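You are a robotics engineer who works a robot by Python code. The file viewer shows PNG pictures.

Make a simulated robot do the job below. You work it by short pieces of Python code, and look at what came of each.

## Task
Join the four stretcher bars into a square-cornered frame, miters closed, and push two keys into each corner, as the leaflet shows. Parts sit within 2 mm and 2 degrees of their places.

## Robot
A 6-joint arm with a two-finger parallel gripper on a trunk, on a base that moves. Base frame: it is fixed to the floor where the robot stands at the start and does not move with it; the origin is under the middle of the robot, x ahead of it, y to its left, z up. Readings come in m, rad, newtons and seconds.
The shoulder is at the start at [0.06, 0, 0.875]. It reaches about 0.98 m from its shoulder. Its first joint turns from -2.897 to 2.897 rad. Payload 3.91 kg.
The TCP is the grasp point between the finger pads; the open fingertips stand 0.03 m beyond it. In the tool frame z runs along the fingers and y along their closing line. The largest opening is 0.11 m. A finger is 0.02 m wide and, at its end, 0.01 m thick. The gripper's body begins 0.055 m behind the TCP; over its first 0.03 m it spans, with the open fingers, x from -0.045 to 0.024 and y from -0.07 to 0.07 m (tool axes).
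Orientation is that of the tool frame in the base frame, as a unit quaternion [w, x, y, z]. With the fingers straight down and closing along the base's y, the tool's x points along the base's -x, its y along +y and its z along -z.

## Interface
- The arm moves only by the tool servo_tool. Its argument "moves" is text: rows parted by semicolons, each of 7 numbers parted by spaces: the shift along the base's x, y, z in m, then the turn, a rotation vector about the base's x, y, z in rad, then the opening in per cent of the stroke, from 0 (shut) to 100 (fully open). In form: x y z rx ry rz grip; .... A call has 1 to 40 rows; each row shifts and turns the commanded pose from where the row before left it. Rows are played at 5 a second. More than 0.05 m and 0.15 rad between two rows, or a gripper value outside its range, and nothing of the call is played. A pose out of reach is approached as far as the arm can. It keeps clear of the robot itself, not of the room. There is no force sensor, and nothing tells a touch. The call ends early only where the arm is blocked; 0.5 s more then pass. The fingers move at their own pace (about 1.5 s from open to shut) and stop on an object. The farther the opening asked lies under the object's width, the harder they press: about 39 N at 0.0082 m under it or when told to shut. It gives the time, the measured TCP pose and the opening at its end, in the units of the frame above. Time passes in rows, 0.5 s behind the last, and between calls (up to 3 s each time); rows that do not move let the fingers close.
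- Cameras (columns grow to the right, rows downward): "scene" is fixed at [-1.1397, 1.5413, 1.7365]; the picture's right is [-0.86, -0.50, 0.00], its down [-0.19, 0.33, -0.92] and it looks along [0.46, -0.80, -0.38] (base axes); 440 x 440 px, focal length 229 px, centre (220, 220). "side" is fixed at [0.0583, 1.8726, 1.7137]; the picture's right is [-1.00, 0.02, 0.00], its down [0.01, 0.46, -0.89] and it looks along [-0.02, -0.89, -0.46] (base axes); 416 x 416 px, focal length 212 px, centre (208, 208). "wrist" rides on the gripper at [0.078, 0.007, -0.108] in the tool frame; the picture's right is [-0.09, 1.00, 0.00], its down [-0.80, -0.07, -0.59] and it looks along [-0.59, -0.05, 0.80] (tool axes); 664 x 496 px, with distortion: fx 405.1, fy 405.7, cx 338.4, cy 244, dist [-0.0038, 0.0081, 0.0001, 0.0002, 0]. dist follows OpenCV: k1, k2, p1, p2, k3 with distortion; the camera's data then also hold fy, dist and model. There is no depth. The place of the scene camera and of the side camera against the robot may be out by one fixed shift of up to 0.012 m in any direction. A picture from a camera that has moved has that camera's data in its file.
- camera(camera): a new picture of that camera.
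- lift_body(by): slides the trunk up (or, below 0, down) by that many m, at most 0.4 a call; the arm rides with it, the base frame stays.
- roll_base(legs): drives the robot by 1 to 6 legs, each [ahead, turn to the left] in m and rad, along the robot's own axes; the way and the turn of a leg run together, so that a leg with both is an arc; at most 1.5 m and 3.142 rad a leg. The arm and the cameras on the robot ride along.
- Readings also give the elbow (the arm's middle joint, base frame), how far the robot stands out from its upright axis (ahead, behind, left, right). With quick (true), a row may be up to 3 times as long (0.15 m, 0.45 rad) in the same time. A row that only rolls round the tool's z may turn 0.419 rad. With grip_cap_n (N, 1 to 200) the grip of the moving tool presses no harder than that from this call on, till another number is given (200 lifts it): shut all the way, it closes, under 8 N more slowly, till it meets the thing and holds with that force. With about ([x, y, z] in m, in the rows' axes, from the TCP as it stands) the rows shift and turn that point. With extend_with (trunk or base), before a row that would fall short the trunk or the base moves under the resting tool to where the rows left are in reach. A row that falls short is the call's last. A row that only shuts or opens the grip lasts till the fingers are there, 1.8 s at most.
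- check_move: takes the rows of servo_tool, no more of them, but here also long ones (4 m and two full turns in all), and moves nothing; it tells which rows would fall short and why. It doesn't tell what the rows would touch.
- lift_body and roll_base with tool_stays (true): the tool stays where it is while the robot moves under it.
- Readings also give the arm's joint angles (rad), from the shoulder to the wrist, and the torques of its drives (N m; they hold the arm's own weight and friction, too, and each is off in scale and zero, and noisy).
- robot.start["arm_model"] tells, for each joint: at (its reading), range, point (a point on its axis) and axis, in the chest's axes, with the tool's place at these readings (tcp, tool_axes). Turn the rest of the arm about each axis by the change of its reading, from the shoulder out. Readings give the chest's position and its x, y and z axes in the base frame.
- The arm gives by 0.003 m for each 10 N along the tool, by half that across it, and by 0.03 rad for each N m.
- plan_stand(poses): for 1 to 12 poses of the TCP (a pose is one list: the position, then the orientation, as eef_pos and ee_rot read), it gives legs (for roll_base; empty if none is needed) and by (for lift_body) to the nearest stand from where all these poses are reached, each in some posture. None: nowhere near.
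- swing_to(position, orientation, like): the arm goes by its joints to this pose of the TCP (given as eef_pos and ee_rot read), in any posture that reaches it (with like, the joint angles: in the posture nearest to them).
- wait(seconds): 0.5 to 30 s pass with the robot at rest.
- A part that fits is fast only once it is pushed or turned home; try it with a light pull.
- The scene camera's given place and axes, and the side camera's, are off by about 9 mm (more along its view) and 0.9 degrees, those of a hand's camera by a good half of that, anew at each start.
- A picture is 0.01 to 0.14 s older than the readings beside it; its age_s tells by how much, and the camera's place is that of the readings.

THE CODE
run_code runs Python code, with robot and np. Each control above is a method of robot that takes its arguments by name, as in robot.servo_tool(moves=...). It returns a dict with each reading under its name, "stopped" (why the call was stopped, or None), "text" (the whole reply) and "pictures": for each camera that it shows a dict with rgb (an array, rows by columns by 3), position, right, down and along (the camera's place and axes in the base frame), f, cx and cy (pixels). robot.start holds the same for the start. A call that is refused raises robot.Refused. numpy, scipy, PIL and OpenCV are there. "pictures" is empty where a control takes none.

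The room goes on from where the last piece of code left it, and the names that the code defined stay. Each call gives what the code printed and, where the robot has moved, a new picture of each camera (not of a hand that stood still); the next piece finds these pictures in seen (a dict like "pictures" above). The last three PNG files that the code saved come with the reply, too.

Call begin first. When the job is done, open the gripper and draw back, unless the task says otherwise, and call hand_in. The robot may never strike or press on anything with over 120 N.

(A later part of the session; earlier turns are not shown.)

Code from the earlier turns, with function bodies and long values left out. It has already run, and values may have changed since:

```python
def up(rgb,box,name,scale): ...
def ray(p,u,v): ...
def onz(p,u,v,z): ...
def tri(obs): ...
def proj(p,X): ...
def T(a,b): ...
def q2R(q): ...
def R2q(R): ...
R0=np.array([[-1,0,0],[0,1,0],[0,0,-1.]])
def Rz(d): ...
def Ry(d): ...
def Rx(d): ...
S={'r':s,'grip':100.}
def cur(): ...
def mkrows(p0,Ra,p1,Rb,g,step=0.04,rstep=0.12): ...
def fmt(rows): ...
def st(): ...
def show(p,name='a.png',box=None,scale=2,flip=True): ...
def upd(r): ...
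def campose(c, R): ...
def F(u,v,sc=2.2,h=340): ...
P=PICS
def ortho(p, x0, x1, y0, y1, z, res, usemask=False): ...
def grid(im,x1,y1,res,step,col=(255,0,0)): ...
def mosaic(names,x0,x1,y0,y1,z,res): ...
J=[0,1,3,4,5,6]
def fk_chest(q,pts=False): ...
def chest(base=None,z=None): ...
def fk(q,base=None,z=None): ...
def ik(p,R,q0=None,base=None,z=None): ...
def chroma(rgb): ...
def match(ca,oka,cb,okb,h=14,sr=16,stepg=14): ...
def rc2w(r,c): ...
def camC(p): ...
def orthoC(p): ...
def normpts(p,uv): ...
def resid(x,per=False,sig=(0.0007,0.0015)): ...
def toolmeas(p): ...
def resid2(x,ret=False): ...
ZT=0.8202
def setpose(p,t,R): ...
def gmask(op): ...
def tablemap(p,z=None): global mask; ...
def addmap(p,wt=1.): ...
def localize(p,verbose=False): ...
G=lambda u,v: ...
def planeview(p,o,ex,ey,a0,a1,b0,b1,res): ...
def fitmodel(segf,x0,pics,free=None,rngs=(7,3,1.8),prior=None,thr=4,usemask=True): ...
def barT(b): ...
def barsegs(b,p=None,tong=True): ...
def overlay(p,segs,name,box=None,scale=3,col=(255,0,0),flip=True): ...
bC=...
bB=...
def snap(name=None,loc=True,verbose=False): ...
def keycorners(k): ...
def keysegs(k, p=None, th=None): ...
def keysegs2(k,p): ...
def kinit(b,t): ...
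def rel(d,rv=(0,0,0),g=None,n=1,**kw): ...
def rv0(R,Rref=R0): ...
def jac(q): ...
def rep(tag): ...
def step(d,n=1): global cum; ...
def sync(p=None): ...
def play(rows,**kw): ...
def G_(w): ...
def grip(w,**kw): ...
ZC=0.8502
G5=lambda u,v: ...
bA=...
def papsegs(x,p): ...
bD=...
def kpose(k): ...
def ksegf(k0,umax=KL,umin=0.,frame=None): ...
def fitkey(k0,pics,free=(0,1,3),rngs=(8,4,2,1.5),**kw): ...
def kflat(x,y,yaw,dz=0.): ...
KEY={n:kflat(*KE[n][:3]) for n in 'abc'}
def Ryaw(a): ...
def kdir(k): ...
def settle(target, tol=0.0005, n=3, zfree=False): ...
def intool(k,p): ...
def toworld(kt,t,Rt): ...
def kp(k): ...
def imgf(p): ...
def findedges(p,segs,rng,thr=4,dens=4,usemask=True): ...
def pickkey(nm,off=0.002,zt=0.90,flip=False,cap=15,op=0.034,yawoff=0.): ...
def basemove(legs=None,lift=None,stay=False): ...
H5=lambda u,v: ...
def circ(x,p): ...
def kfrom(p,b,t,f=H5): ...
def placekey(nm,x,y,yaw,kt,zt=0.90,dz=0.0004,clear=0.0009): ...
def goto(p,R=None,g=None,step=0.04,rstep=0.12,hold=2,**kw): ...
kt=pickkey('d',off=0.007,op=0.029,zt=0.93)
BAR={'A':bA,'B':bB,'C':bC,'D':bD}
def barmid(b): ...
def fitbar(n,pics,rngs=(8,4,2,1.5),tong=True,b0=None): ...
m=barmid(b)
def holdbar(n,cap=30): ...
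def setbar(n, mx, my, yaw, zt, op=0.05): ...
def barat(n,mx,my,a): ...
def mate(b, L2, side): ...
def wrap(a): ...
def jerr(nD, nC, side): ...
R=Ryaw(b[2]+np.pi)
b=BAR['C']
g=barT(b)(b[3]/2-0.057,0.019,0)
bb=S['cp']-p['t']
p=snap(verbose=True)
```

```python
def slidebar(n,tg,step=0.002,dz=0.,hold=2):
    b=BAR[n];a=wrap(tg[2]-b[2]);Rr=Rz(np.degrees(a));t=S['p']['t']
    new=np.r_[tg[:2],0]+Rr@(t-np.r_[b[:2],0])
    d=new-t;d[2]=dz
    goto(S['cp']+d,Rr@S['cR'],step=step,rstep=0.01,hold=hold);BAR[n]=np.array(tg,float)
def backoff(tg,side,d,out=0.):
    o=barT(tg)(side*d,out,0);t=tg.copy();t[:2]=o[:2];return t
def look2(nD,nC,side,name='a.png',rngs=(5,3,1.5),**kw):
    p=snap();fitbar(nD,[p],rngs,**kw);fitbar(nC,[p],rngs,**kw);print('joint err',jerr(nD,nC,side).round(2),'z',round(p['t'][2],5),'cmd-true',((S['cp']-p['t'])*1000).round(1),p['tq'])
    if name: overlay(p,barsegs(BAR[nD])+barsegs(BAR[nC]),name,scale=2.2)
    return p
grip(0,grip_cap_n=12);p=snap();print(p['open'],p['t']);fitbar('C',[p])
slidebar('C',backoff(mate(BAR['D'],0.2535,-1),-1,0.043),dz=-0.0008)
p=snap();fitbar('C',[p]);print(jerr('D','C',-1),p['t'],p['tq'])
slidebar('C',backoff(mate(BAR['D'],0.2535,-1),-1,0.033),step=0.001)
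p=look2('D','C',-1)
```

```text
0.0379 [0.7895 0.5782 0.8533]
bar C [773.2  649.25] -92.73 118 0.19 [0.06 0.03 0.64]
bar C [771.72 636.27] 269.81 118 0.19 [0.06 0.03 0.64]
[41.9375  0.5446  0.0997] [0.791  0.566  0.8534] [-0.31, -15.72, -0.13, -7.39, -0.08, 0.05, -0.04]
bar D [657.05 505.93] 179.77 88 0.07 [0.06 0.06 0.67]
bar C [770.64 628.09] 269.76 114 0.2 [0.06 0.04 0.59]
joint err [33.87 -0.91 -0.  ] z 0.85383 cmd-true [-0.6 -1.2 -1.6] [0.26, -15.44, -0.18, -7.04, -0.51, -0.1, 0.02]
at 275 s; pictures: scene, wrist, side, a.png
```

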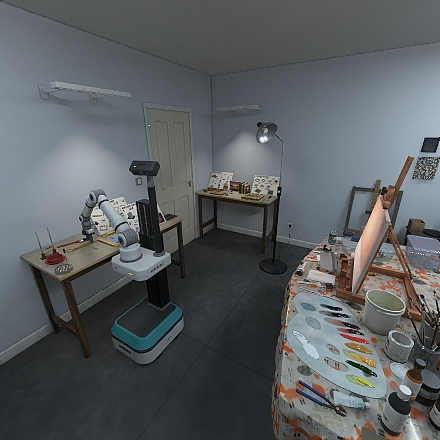

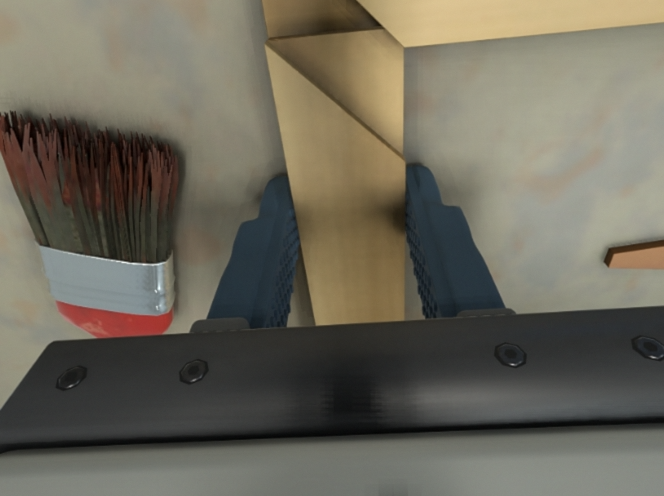

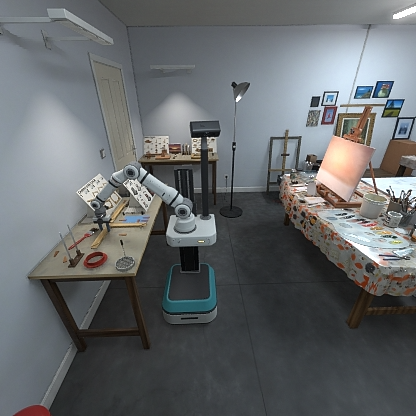

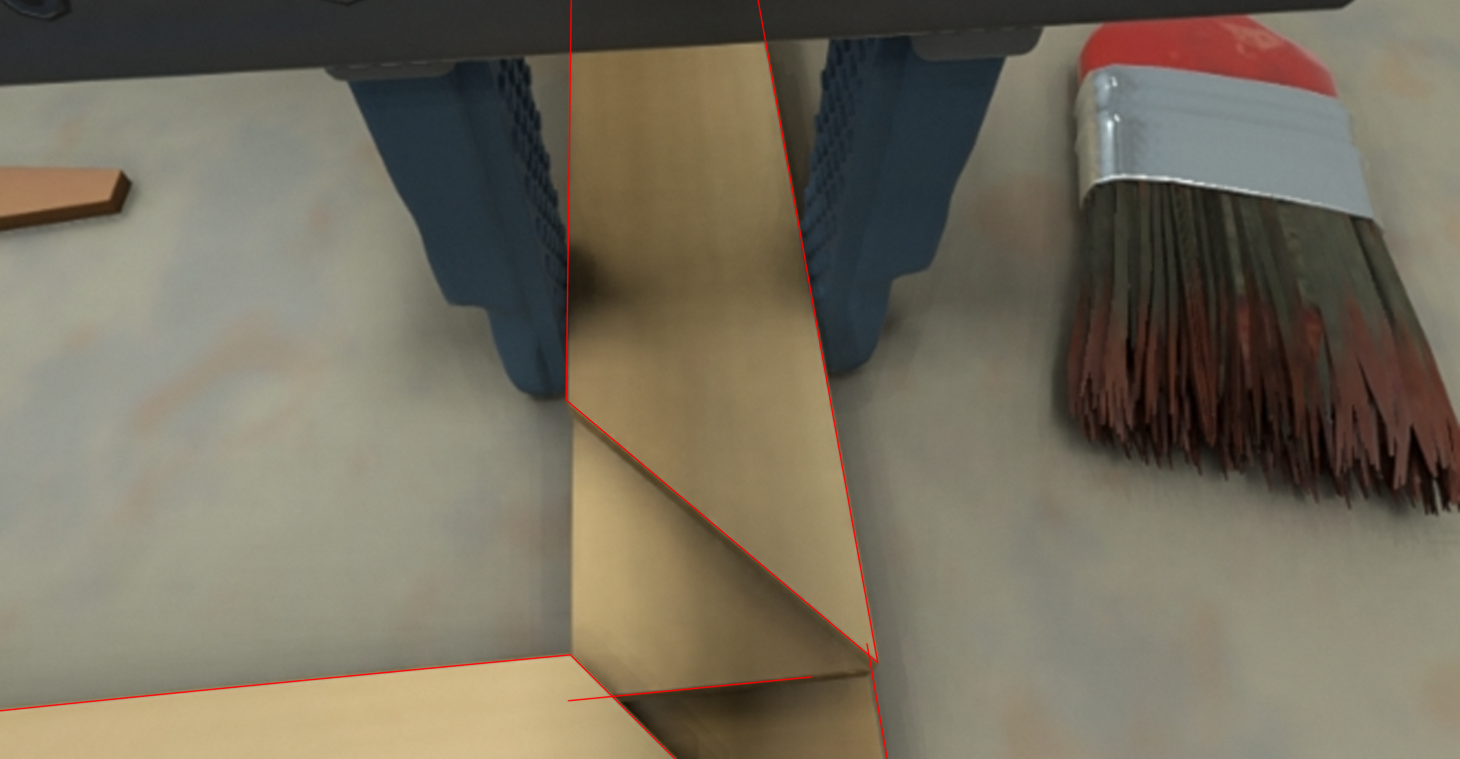

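```python
for d,nm in[(0.018,None),(0.008,None),(0.003,'a.png')]:
    slidebar('C',backoff(mate(BAR['D'],0.2535,-1),-1,d,0.0003),step=0.0015)
    p=look2('D','C',-1,nm,tong=False,rngs=(6,3,1.5) if d>0.005 else (3,1.5))
    if abs(jerr('D','C',-1)[0]-d*1000)>2: break
show(p,'b.png',box=(200,0,500,200),scale=4)
```

```text
bar D [657.   505.92] 179.77 103 0.1 [0.06 0.06 0.75]
bar C [771.49 611.79] 269.79 92 0.07 [0.05 0.04 0.55]
joint err [17.59  0.1   0.02] z 0.8538 cmd-true [-0.4 -0.9 -1.6] [-0.37, -16.24, -0.49, -7.57, -0.17, -0.07, 0.03]
bar D [656.89 505.82] 179.86 120 0.13 [0.06 0.06 0.73]
bar C [771.41 602.77] 269.81 92 0.07 [0.05 0.04 0.55]
joint err [ 8.46  0.2  -0.05] z 0.8538 cmd-true [-0.1 -1.4 -1.6] [0.19, -15.5, -0.34, -6.38, -0.24, -0.13, -0.07]
bar D [656.77 505.85] 179.9 174 0.12 [0.03 0.04 0.4 ]
bar C [772.23 596.87] 269.81 91 0.05 [0.05 0.04 0.53]
joint err [ 2.45  1.13 -0.09] z 0.85382 cmd-true [-0.9 -0.9 -1.6] [-0.4, -16.29, -0.46, -7.66, -0.05, -0.06, -0.02]
at 281 s; pictures: scene, wrist, side, a.png, b.png
```

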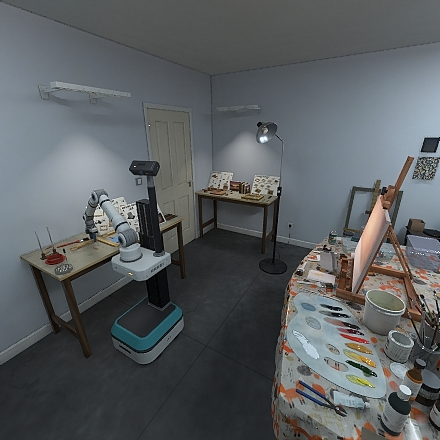

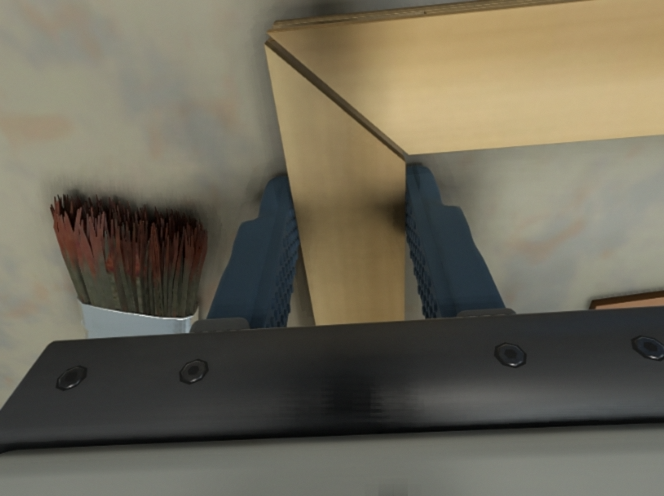

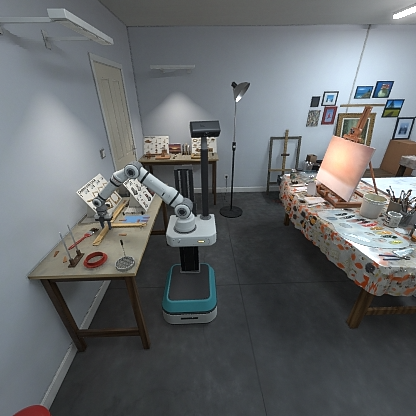

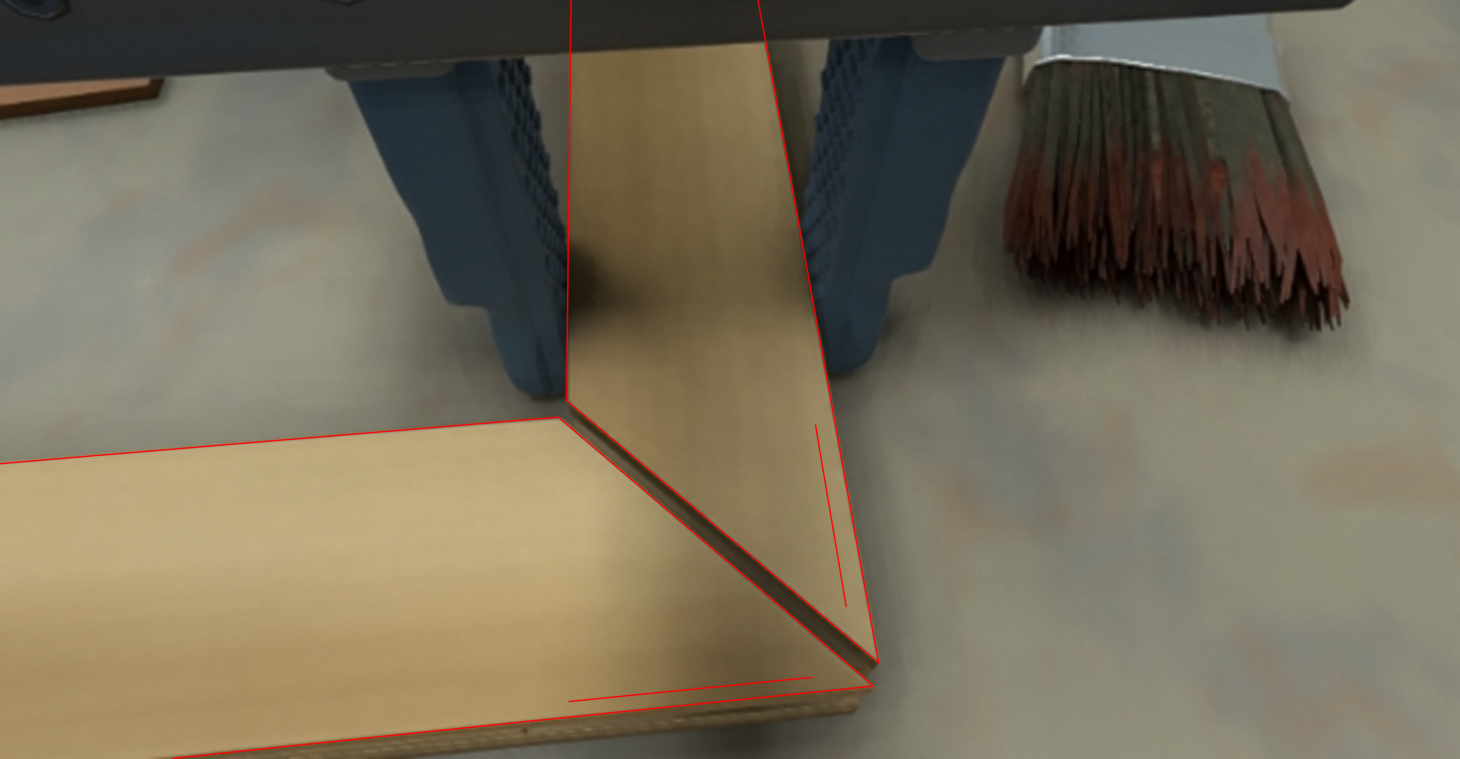

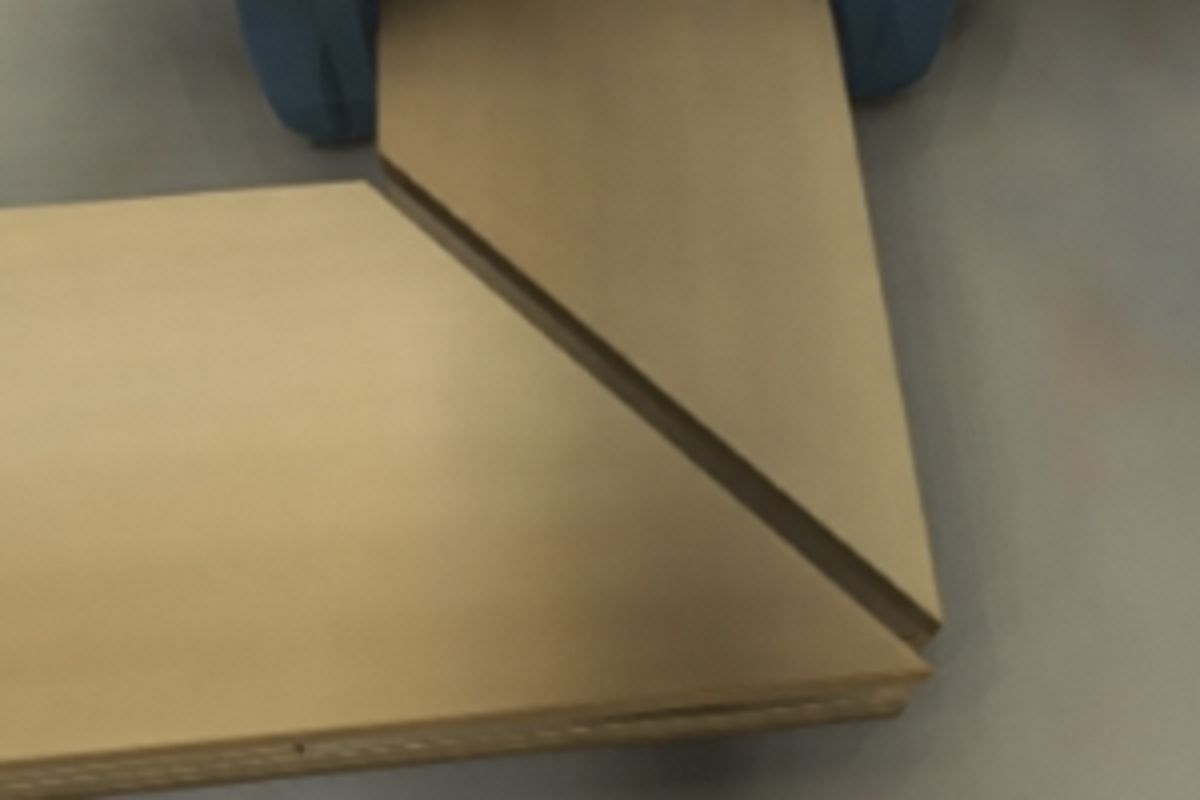

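```python
rel((-0.0008,-0.0012,0),n=2);p=look2('D','C',-1,None,tong=False,rngs=(3,1.5))
rel((0,-0.0012,0),n=2);p=look2('D','C',-1,None,tong=False,rngs=(3,1.5))
show(p,'a.png',box=(200,0,500,200),scale=4)
rel((0,-0.0015,0),n=2);p=look2('D','C',-1,None,tong=False,rngs=(3,1.5))
show(p,'b.png',box=(200,0,500,200),scale=4)
```

```text
bar D [656.73 505.96] 179.85 183 0.16 [0.04 0.05 0.44]
bar C [771.74 596.02] 270.2 10 0.05 [0.32 1.19 9.14]
joint err [1.73 1.44 0.35] z 0.85381 cmd-true [ 0.  -1.1 -1.6] [-0.22, -16.08, -0.35, -7.52, -0.22, -0.05, 0.0]
bar D [656.59 506.1 ] 179.79 191 0.17 [0.04 0.06 0.49]
bar C [771.07 606.18] 269.8 42 0.09 [ 0.06 52.41  1.24]
joint err [11.75  0.12  0.01] z 0.85382 cmd-true [-0.5 -1.4 -1.6] [-0.16, -16.14, -0.22, -7.93, -0.21, -0.04, -0.02]
bar D [655.63 506.94] 179.46 41 0.04 [0.1  0.24 1.42]
bar C [771.56 606.38] 269.76 35 0.07 [ 0.22 50.    0.78]
joint err [11.87  1.55  0.3 ] z 0.85378 cmd-true [-0.9 -0.5 -1.6] [-0.22, -16.14, -0.31, -7.92, -0.24, -0.04, -0.01]
at 283 s; pictures: scene, wrist, side, a.png, b.png
```

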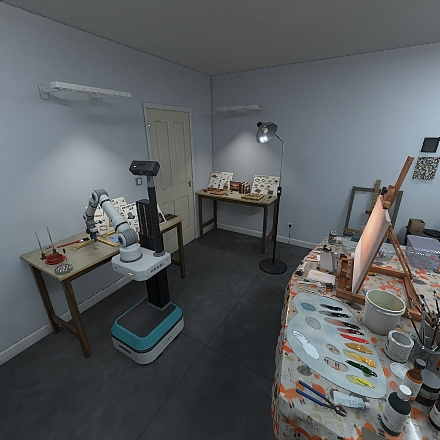

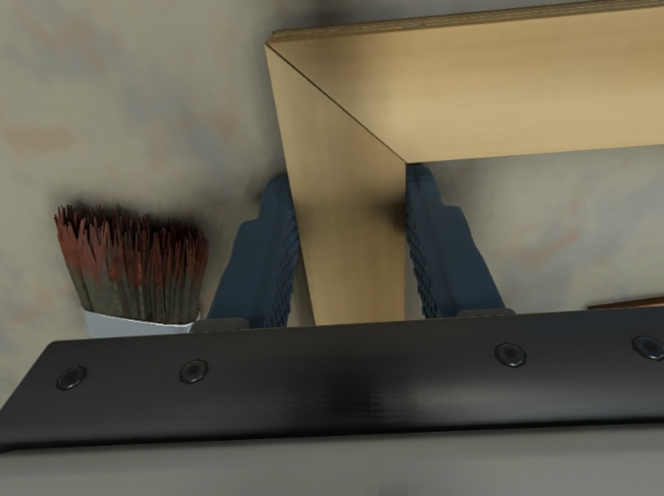

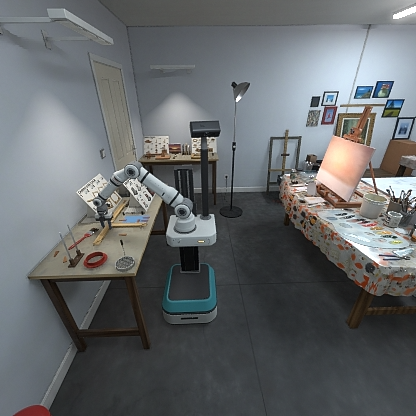

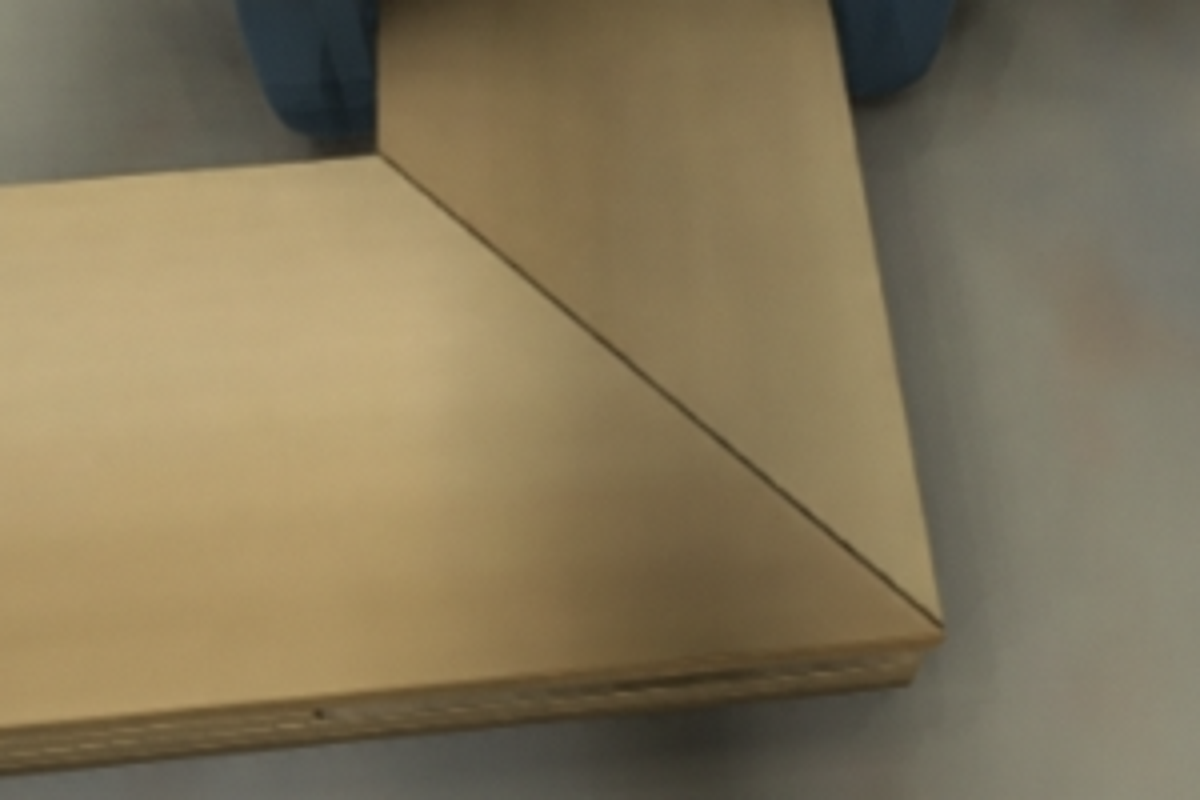

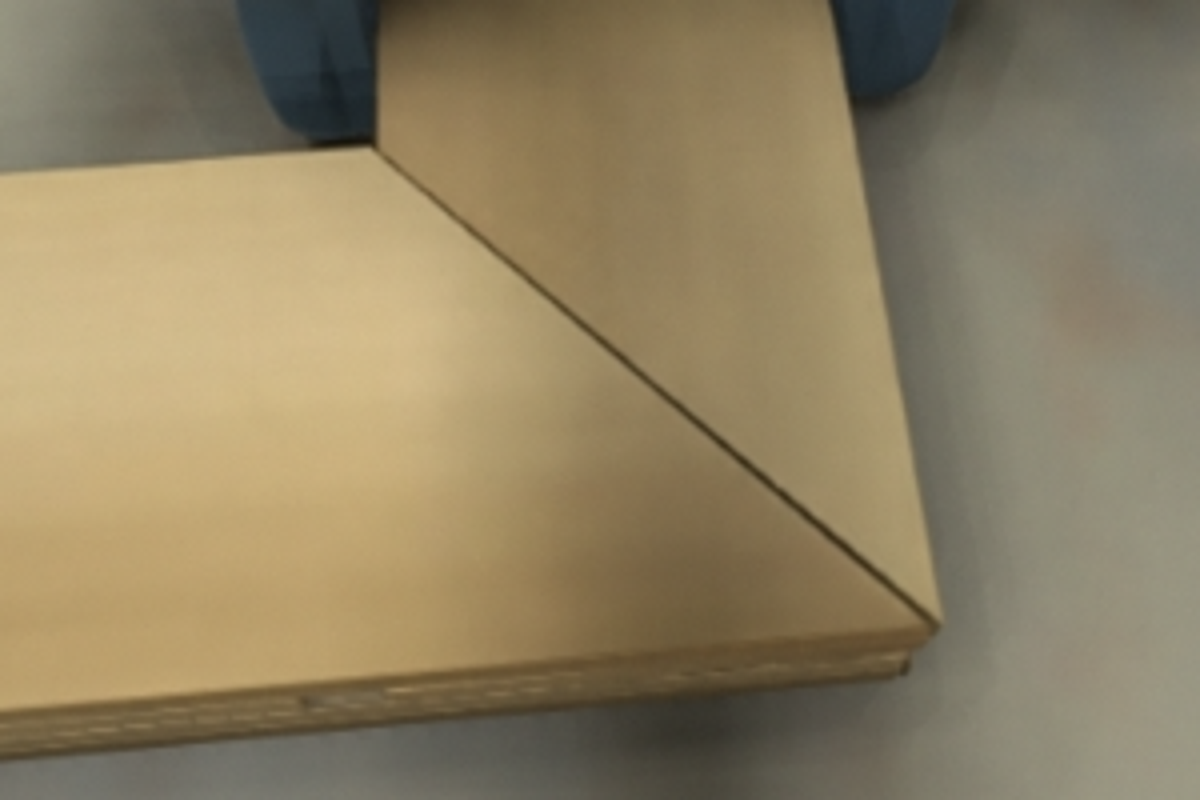

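```python
def rel2(b,p): # bar in tool-planar frame
    Rb=p['Rt']@R0.T;a=np.arctan2(Rb[1,0],Rb[0,0]);o=Rz(-np.degrees(a))@np.r_[b[:2]-p['t'][:2],0];return np.r_[o[:2],b[2]-a,b[3:]]
def abs2(r,p):
    Rb=p['Rt']@R0.T;a=np.arctan2(Rb[1,0],Rb[0,0]);o=Rz(np.degrees(a))@np.r_[r[:2],0];return np.r_[o[:2]+p['t'][:2],r[2]+a,r[3:]]
rel((0,0.005,0),n=4);p=snap()
b0=BAR['C'].copy();b0[:2]=p['t'][:2]+np.array([0.7732-0.7895,0.64925-0.5782])@np.array([[np.cos(0.043),np.sin(0.043)],[-np.sin(0.043),np.cos(0.043)]]);b0[2]=np.radians(269.8);BAR['C']=b0
p=look2('D','C',-1,'a.png',tong=False,rngs=(5,3,1.5));HC=rel2(BAR['C'],p)
```

```text
bar D [654.42 507.18] 179.52 47 0.02 [35.06 35.62  1.14]
bar C [771.15 597.62] 269.79 92 0.05 [0.05 0.04 0.55]
joint err [2.75 2.47 0.26] z 0.85376 cmd-true [-0.6 -0.6 -1.5] [-0.41, -15.89, -0.28, -7.63, -0.05, -0.12, 0.05]
at 284 s; pictures: scene, wrist, side, a.png
```

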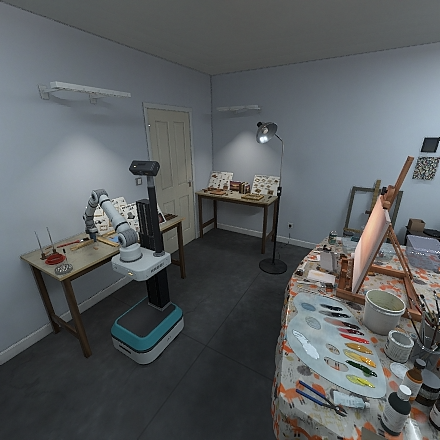

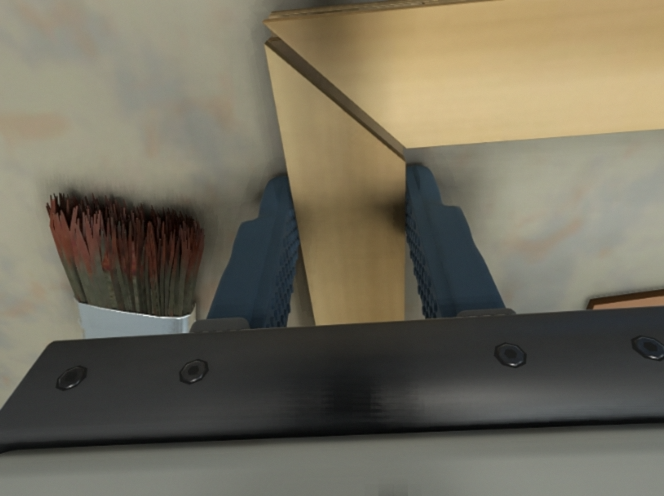

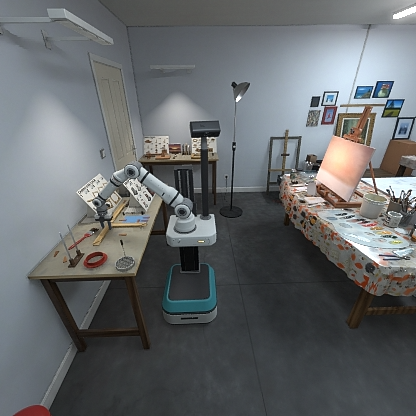

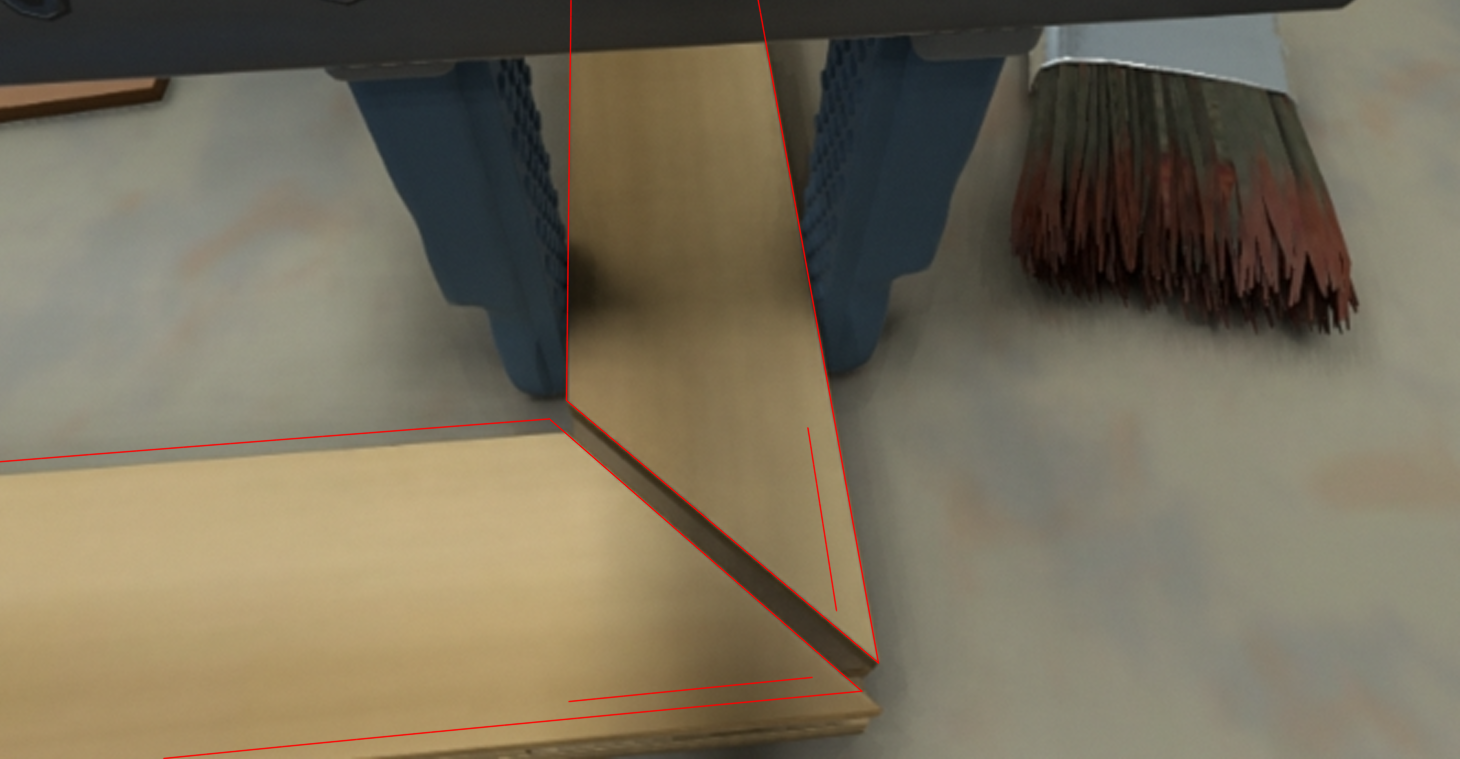

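```python
fitbar('D',[p],b0=np.r_[0.6575,0.5058,np.radians(179.4),BAR['D'][3:]],rngs=(10,5,3,1.5),tong=False);print(jerr('D','C',-1))
slidebar('C',backoff(mate(BAR['D'],0.2535,-1),-1,0.002),step=0.001)
p=snap();BAR['C']=abs2(HC,p);fitbar('D',[p],rngs=(3,1.5),tong=False);print(jerr('D','C',-1))
slidebar('C',backoff(mate(BAR['D'],0.2535,-1),-1,0.0),step=0.001)
p=snap();BAR['C']=abs2(HC,p);print(jerr('D','C',-1))
show(p,'a.png',box=(200,0,500,200),scale=4)
```

```text
bar D [656.47 504.94] 179.58 156 0.13 [0.03 0.04 0.41]
[4.84   0.3836 0.2053]
bar D [656.45 504.96] 179.57 177 0.13 [0.03 0.04 0.4 ]
[3.0423 0.3443 0.2098]
[-0.2053 -0.589  -0.2925]
at 286 s; pictures: scene, wrist, side, a.png
```

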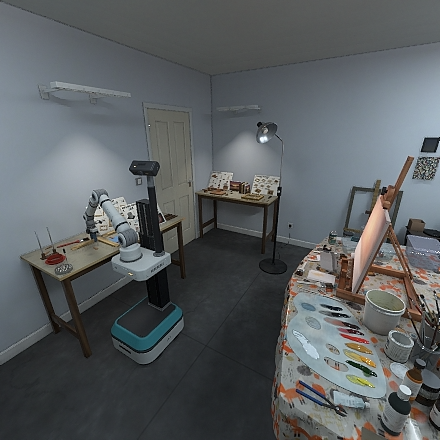

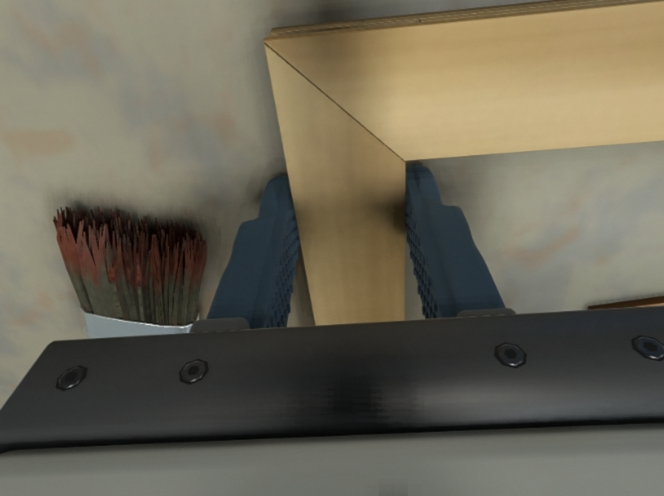

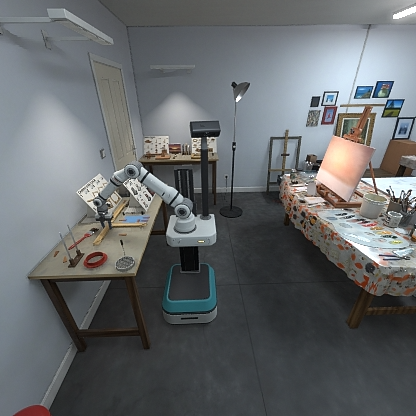

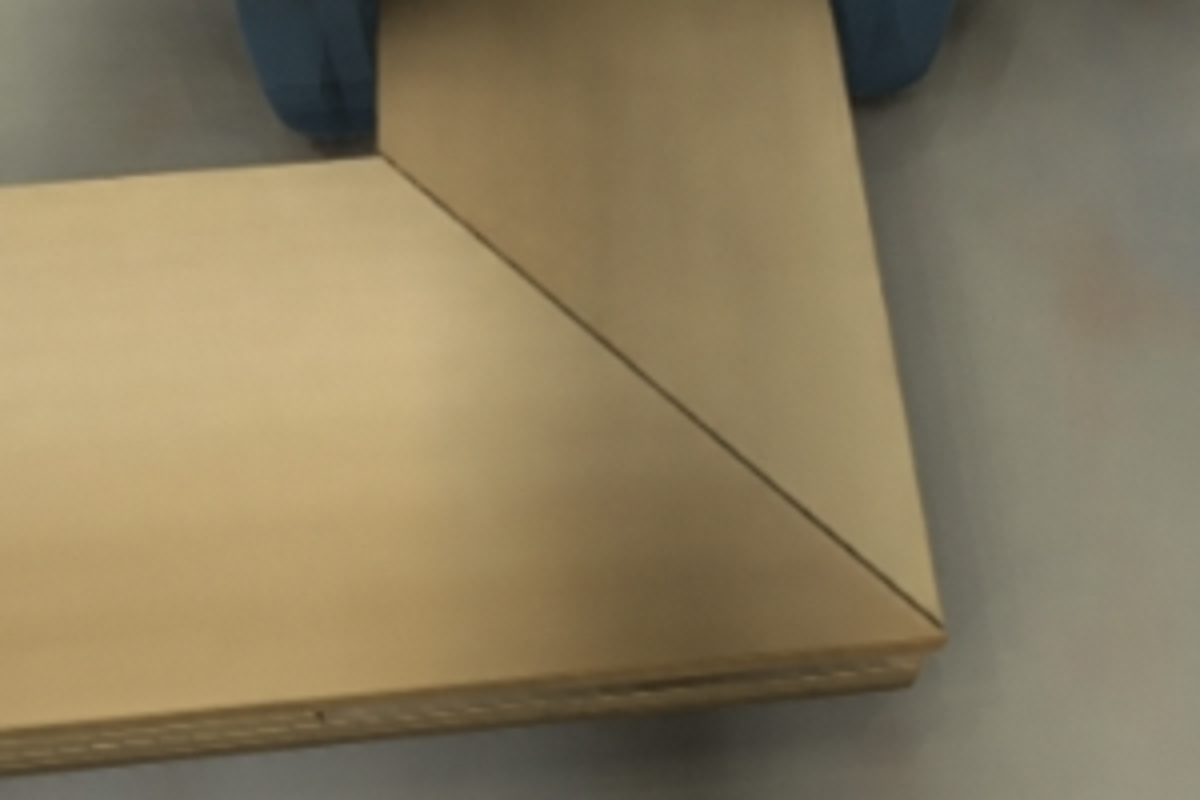

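```python
rel((0,0,0.0013));grip(0.05);rel((0,0,0.06),n=3)
goto([0.78,0.53,0.96],R0,g=G_(0.09))
p=snap('j1',verbose=True)
def barsegs(b,p=None,tong=True,mit=(1,1)):
    L,W,H=b[3:6];T_=barT(b)
    a,bb,c,d=T_(-L/2+W,0,H),T_(L/2-W,0,H),T_(L/2,W,H),T_(-L/2,W,H)
    def cut(A,B,n): return [(A+(B-A)*i/n,A+(B-A)*(i+1)/n) for i in range(n)]
    o=cut(a,bb,4)+cut(d,c,4)
    if mit[1]: o+=[(bb,c)]+([(T_(L/2,0,.74*H),T_(L/2,W*.8,.74*H))] if tong else [])
    if mit[0]: o+=[(a,d)]+([(T_(-L/2,0,.49*H),T_(-L/2,W*.7,.49*H))] if tong else [])
    return o
def fitbar(n,pics,rngs=(8,4,2,1.5),tong=True,b0=None,mit=(1,1),quiet=False):
    b0=BAR[n] if b0 is None else b0
    b,i=fitmodel(lambda b,p:barsegs(b,p,tong,mit),b0,pics,free=[0,1,2],rngs=rngs,prior=[0.003,0.003,0.02,1,1,1]);BAR[n]=b
    if not quiet: print('bar',n,(b[:2]*1000).round(2),round(np.degrees(b[2]),2),i['n'],i['med'],i['sd'])
    return b
fitbar('D',[p],mit=(0,1),rngs=(4,2,1.5));fitbar('C',[p],mit=(1,0),rngs=(4,2,1.5));print(jerr('D','C',-1))
overlay(p,barsegs(BAR['D'],mit=(0,1))+barsegs(BAR['C'],mit=(1,0)),'a.png',scale=2.2)
def hookpose(hook,dirv,op,zh,ztop=0.0198):
    # hook: xy of the hook finger's tip edge; dirv: unit xy toward the pressing finger. returns both yaw options
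    al=np.arcsin((ztop-zh)/op);dirv=np.r_[dirv[:2],0]
    c=dirv*np.cos(al)+np.array([0,0,np.sin(al)]);z=dirv*np.sin(al)-np.array([0,0,np.cos(al)])
    t=np.r_[hook[:2],ZT+zh]+c*op/2-z*0.03
    return t,[np.stack([np.cross(sg*c,z),sg*c,z],1) for sg in(1,-1)]
c=BAR['C'];hk=barT(c)(c[3]/2+0.002,0.019,0);dv=barT(c)(0,0,0)-barT(c)(1,0,0)
t,Rr=hookpose(hk,dv,0.09,0.009);print(t,rv0(Rr[0]),ik(t,Rr[0]))
goto(t+[0,0,0.03],Rr[0]);p=snap();bb=S['cp']-p['t'];print(bb,rv0(p['Rt']))
goto(t+bb+[0,0,0.001],step=0.008);p=snap();print(p['t']-t,p['open'],p['tq']);show(p,'b.png',box=(0,0,664,345),scale=2.2)
```

```text
n 84 corr [-0.29 -0.3   0.3  -0.02  0.18 -0.45] sd [0.14 0.16 0.15 0.78 0.77 0.54] med 0.19
bar D [656.44 504.45] 179.13 67 0.12 [3.   0.15 1.36]
bar C [771.29 591.2 ] 269.44 195 0.17 [0.02 0.09 0.39]
[-0.1549  0.1057  0.3137]
[0.7894 0.5033 0.8644] [ 6.892  -0.0336 -0.5584] (array([ 1.7691,  0.7608,  0.    ,  1.5457,  0.1559,  0.863 , -0.2835]), np.float64(9.396486899228922e-11))
[-0.0006 -0.0002 -0.0014] [ 6.7937  0.0155 -0.4669]
[-0.0005 -0.0002  0.0021] 0.0898 [-0.23, -16.64, -0.17, -7.74, 0.03, -0.11, 0.06]
at 294 s; pictures: scene, wrist, side, a.png, b.png
```

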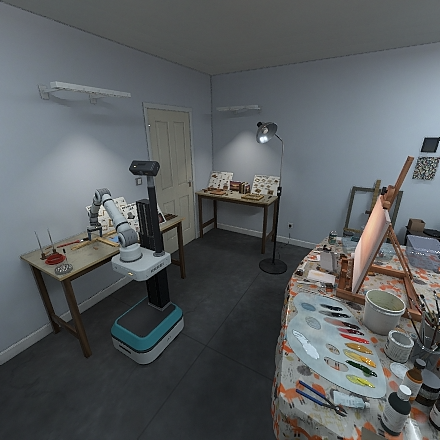

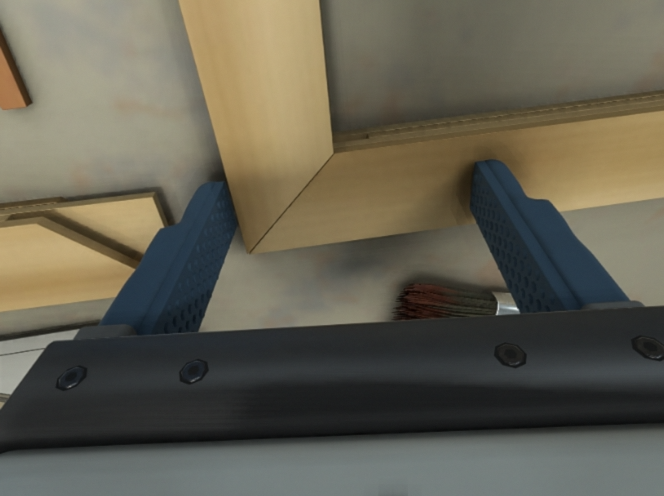

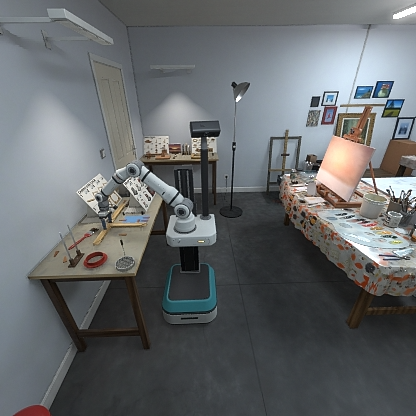

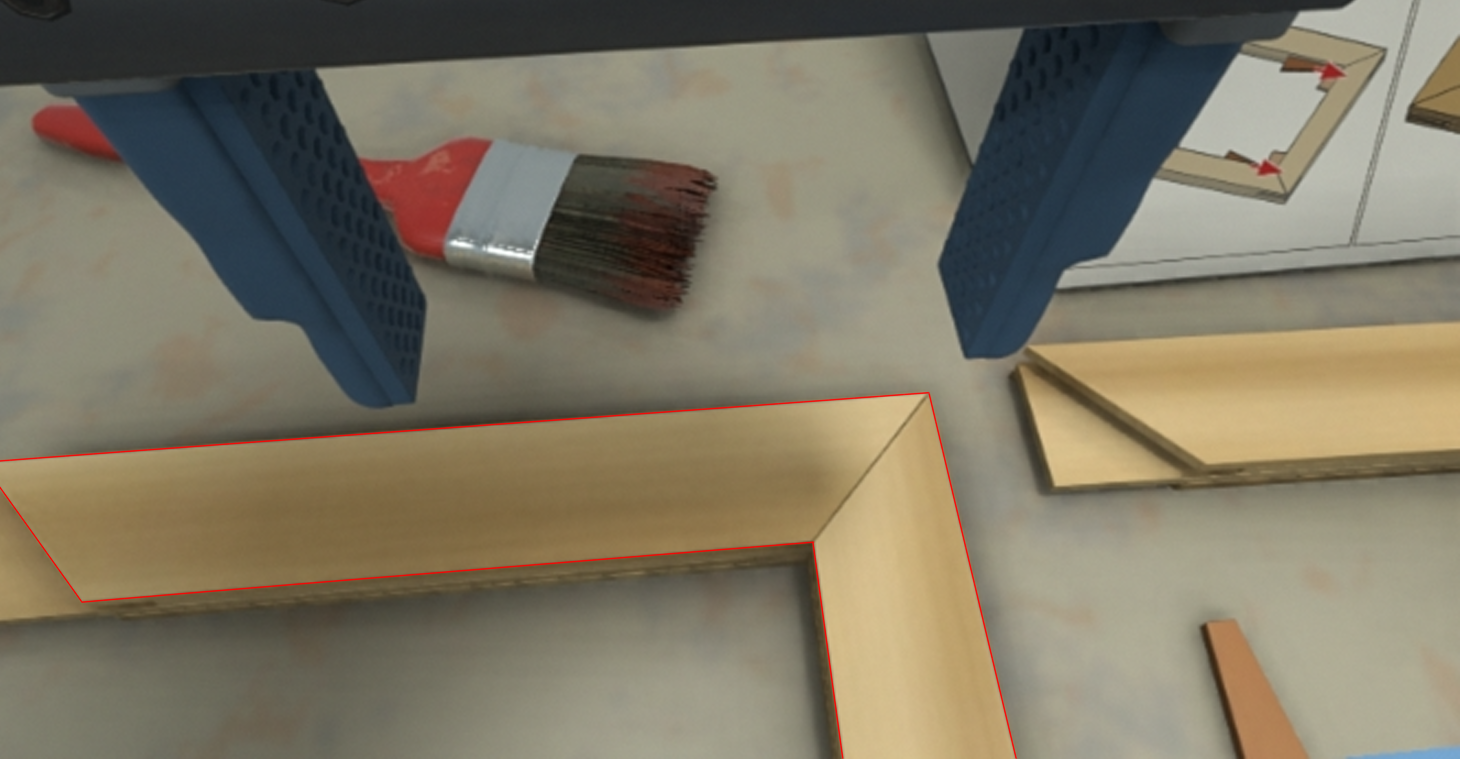

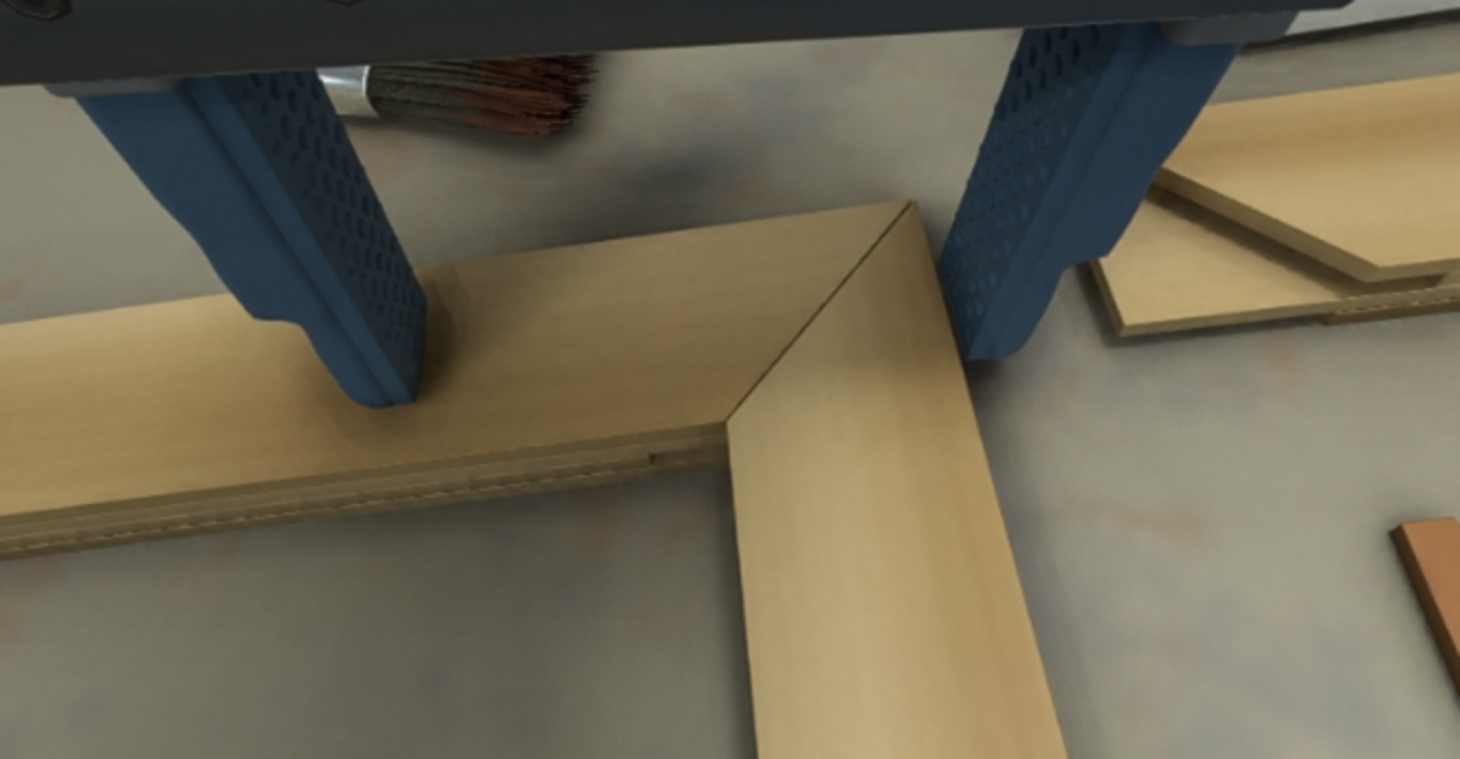

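```python
def force(p,p0):
    Jm=jac(p['q']);dt=(np.array(p['tq'])-np.array(p0['tq']))[J]
    return np.linalg.lstsq(Jm[:3].T,-dt,rcond=None)[0].round(1)
pa=p
for i in range(3):
    rel((0,0,-0.0033),n=3);p=snap();print(((p['t']-t)*1000).round(1),rv0(p['Rt']).round(2),p['open'],p['tq'],force(p,pa))
show(p,'a.png',box=(100,50,600,345),scale=2.5)
grip(0.083,grip_cap_n=14);rel((0,0,0),n=3);p=snap();print(((p['t']-t)*1000).round(1),rv0(p['Rt']).round(2),p['open'],p['tq'],force(p,pa))
show(p,'b.png',box=(100,50,600,345),scale=2.5)
```

```text
[-0.9  0.6  0.2] [ 6.87 -0.07 -0.48] 0.0898 [0.07, -14.38, -0.18, -6.9, -0.08, -0.1, 0.0] [-0.4  0.6  3.9]
[-0.9  0.2 -0.7] [ 7.42 -0.24 -0.43] 0.09 [-0.15, -11.89, -0.33, -4.29, -0.6, -0.21, -0.01] [ 2.3 -0.   7.6]
[-0.9  0.1 -1. ] [ 7.8  -0.22 -0.47] 0.09 [-1.13, -10.28, -0.13, -3.94, -0.51, -0.61, 0.0] [ 0.5 -1.3 10.8]
[-0.7 -0.1 -1.3] [ 8.41 -0.07 -0.4 ] 0.0849 [-1.08, -10.78, -0.39, -3.36, -0.76, -0.32, 0.01] [ 2.7 -1.5  9.4]
at 298 s; pictures: scene, wrist, side, a.png, b.png
```

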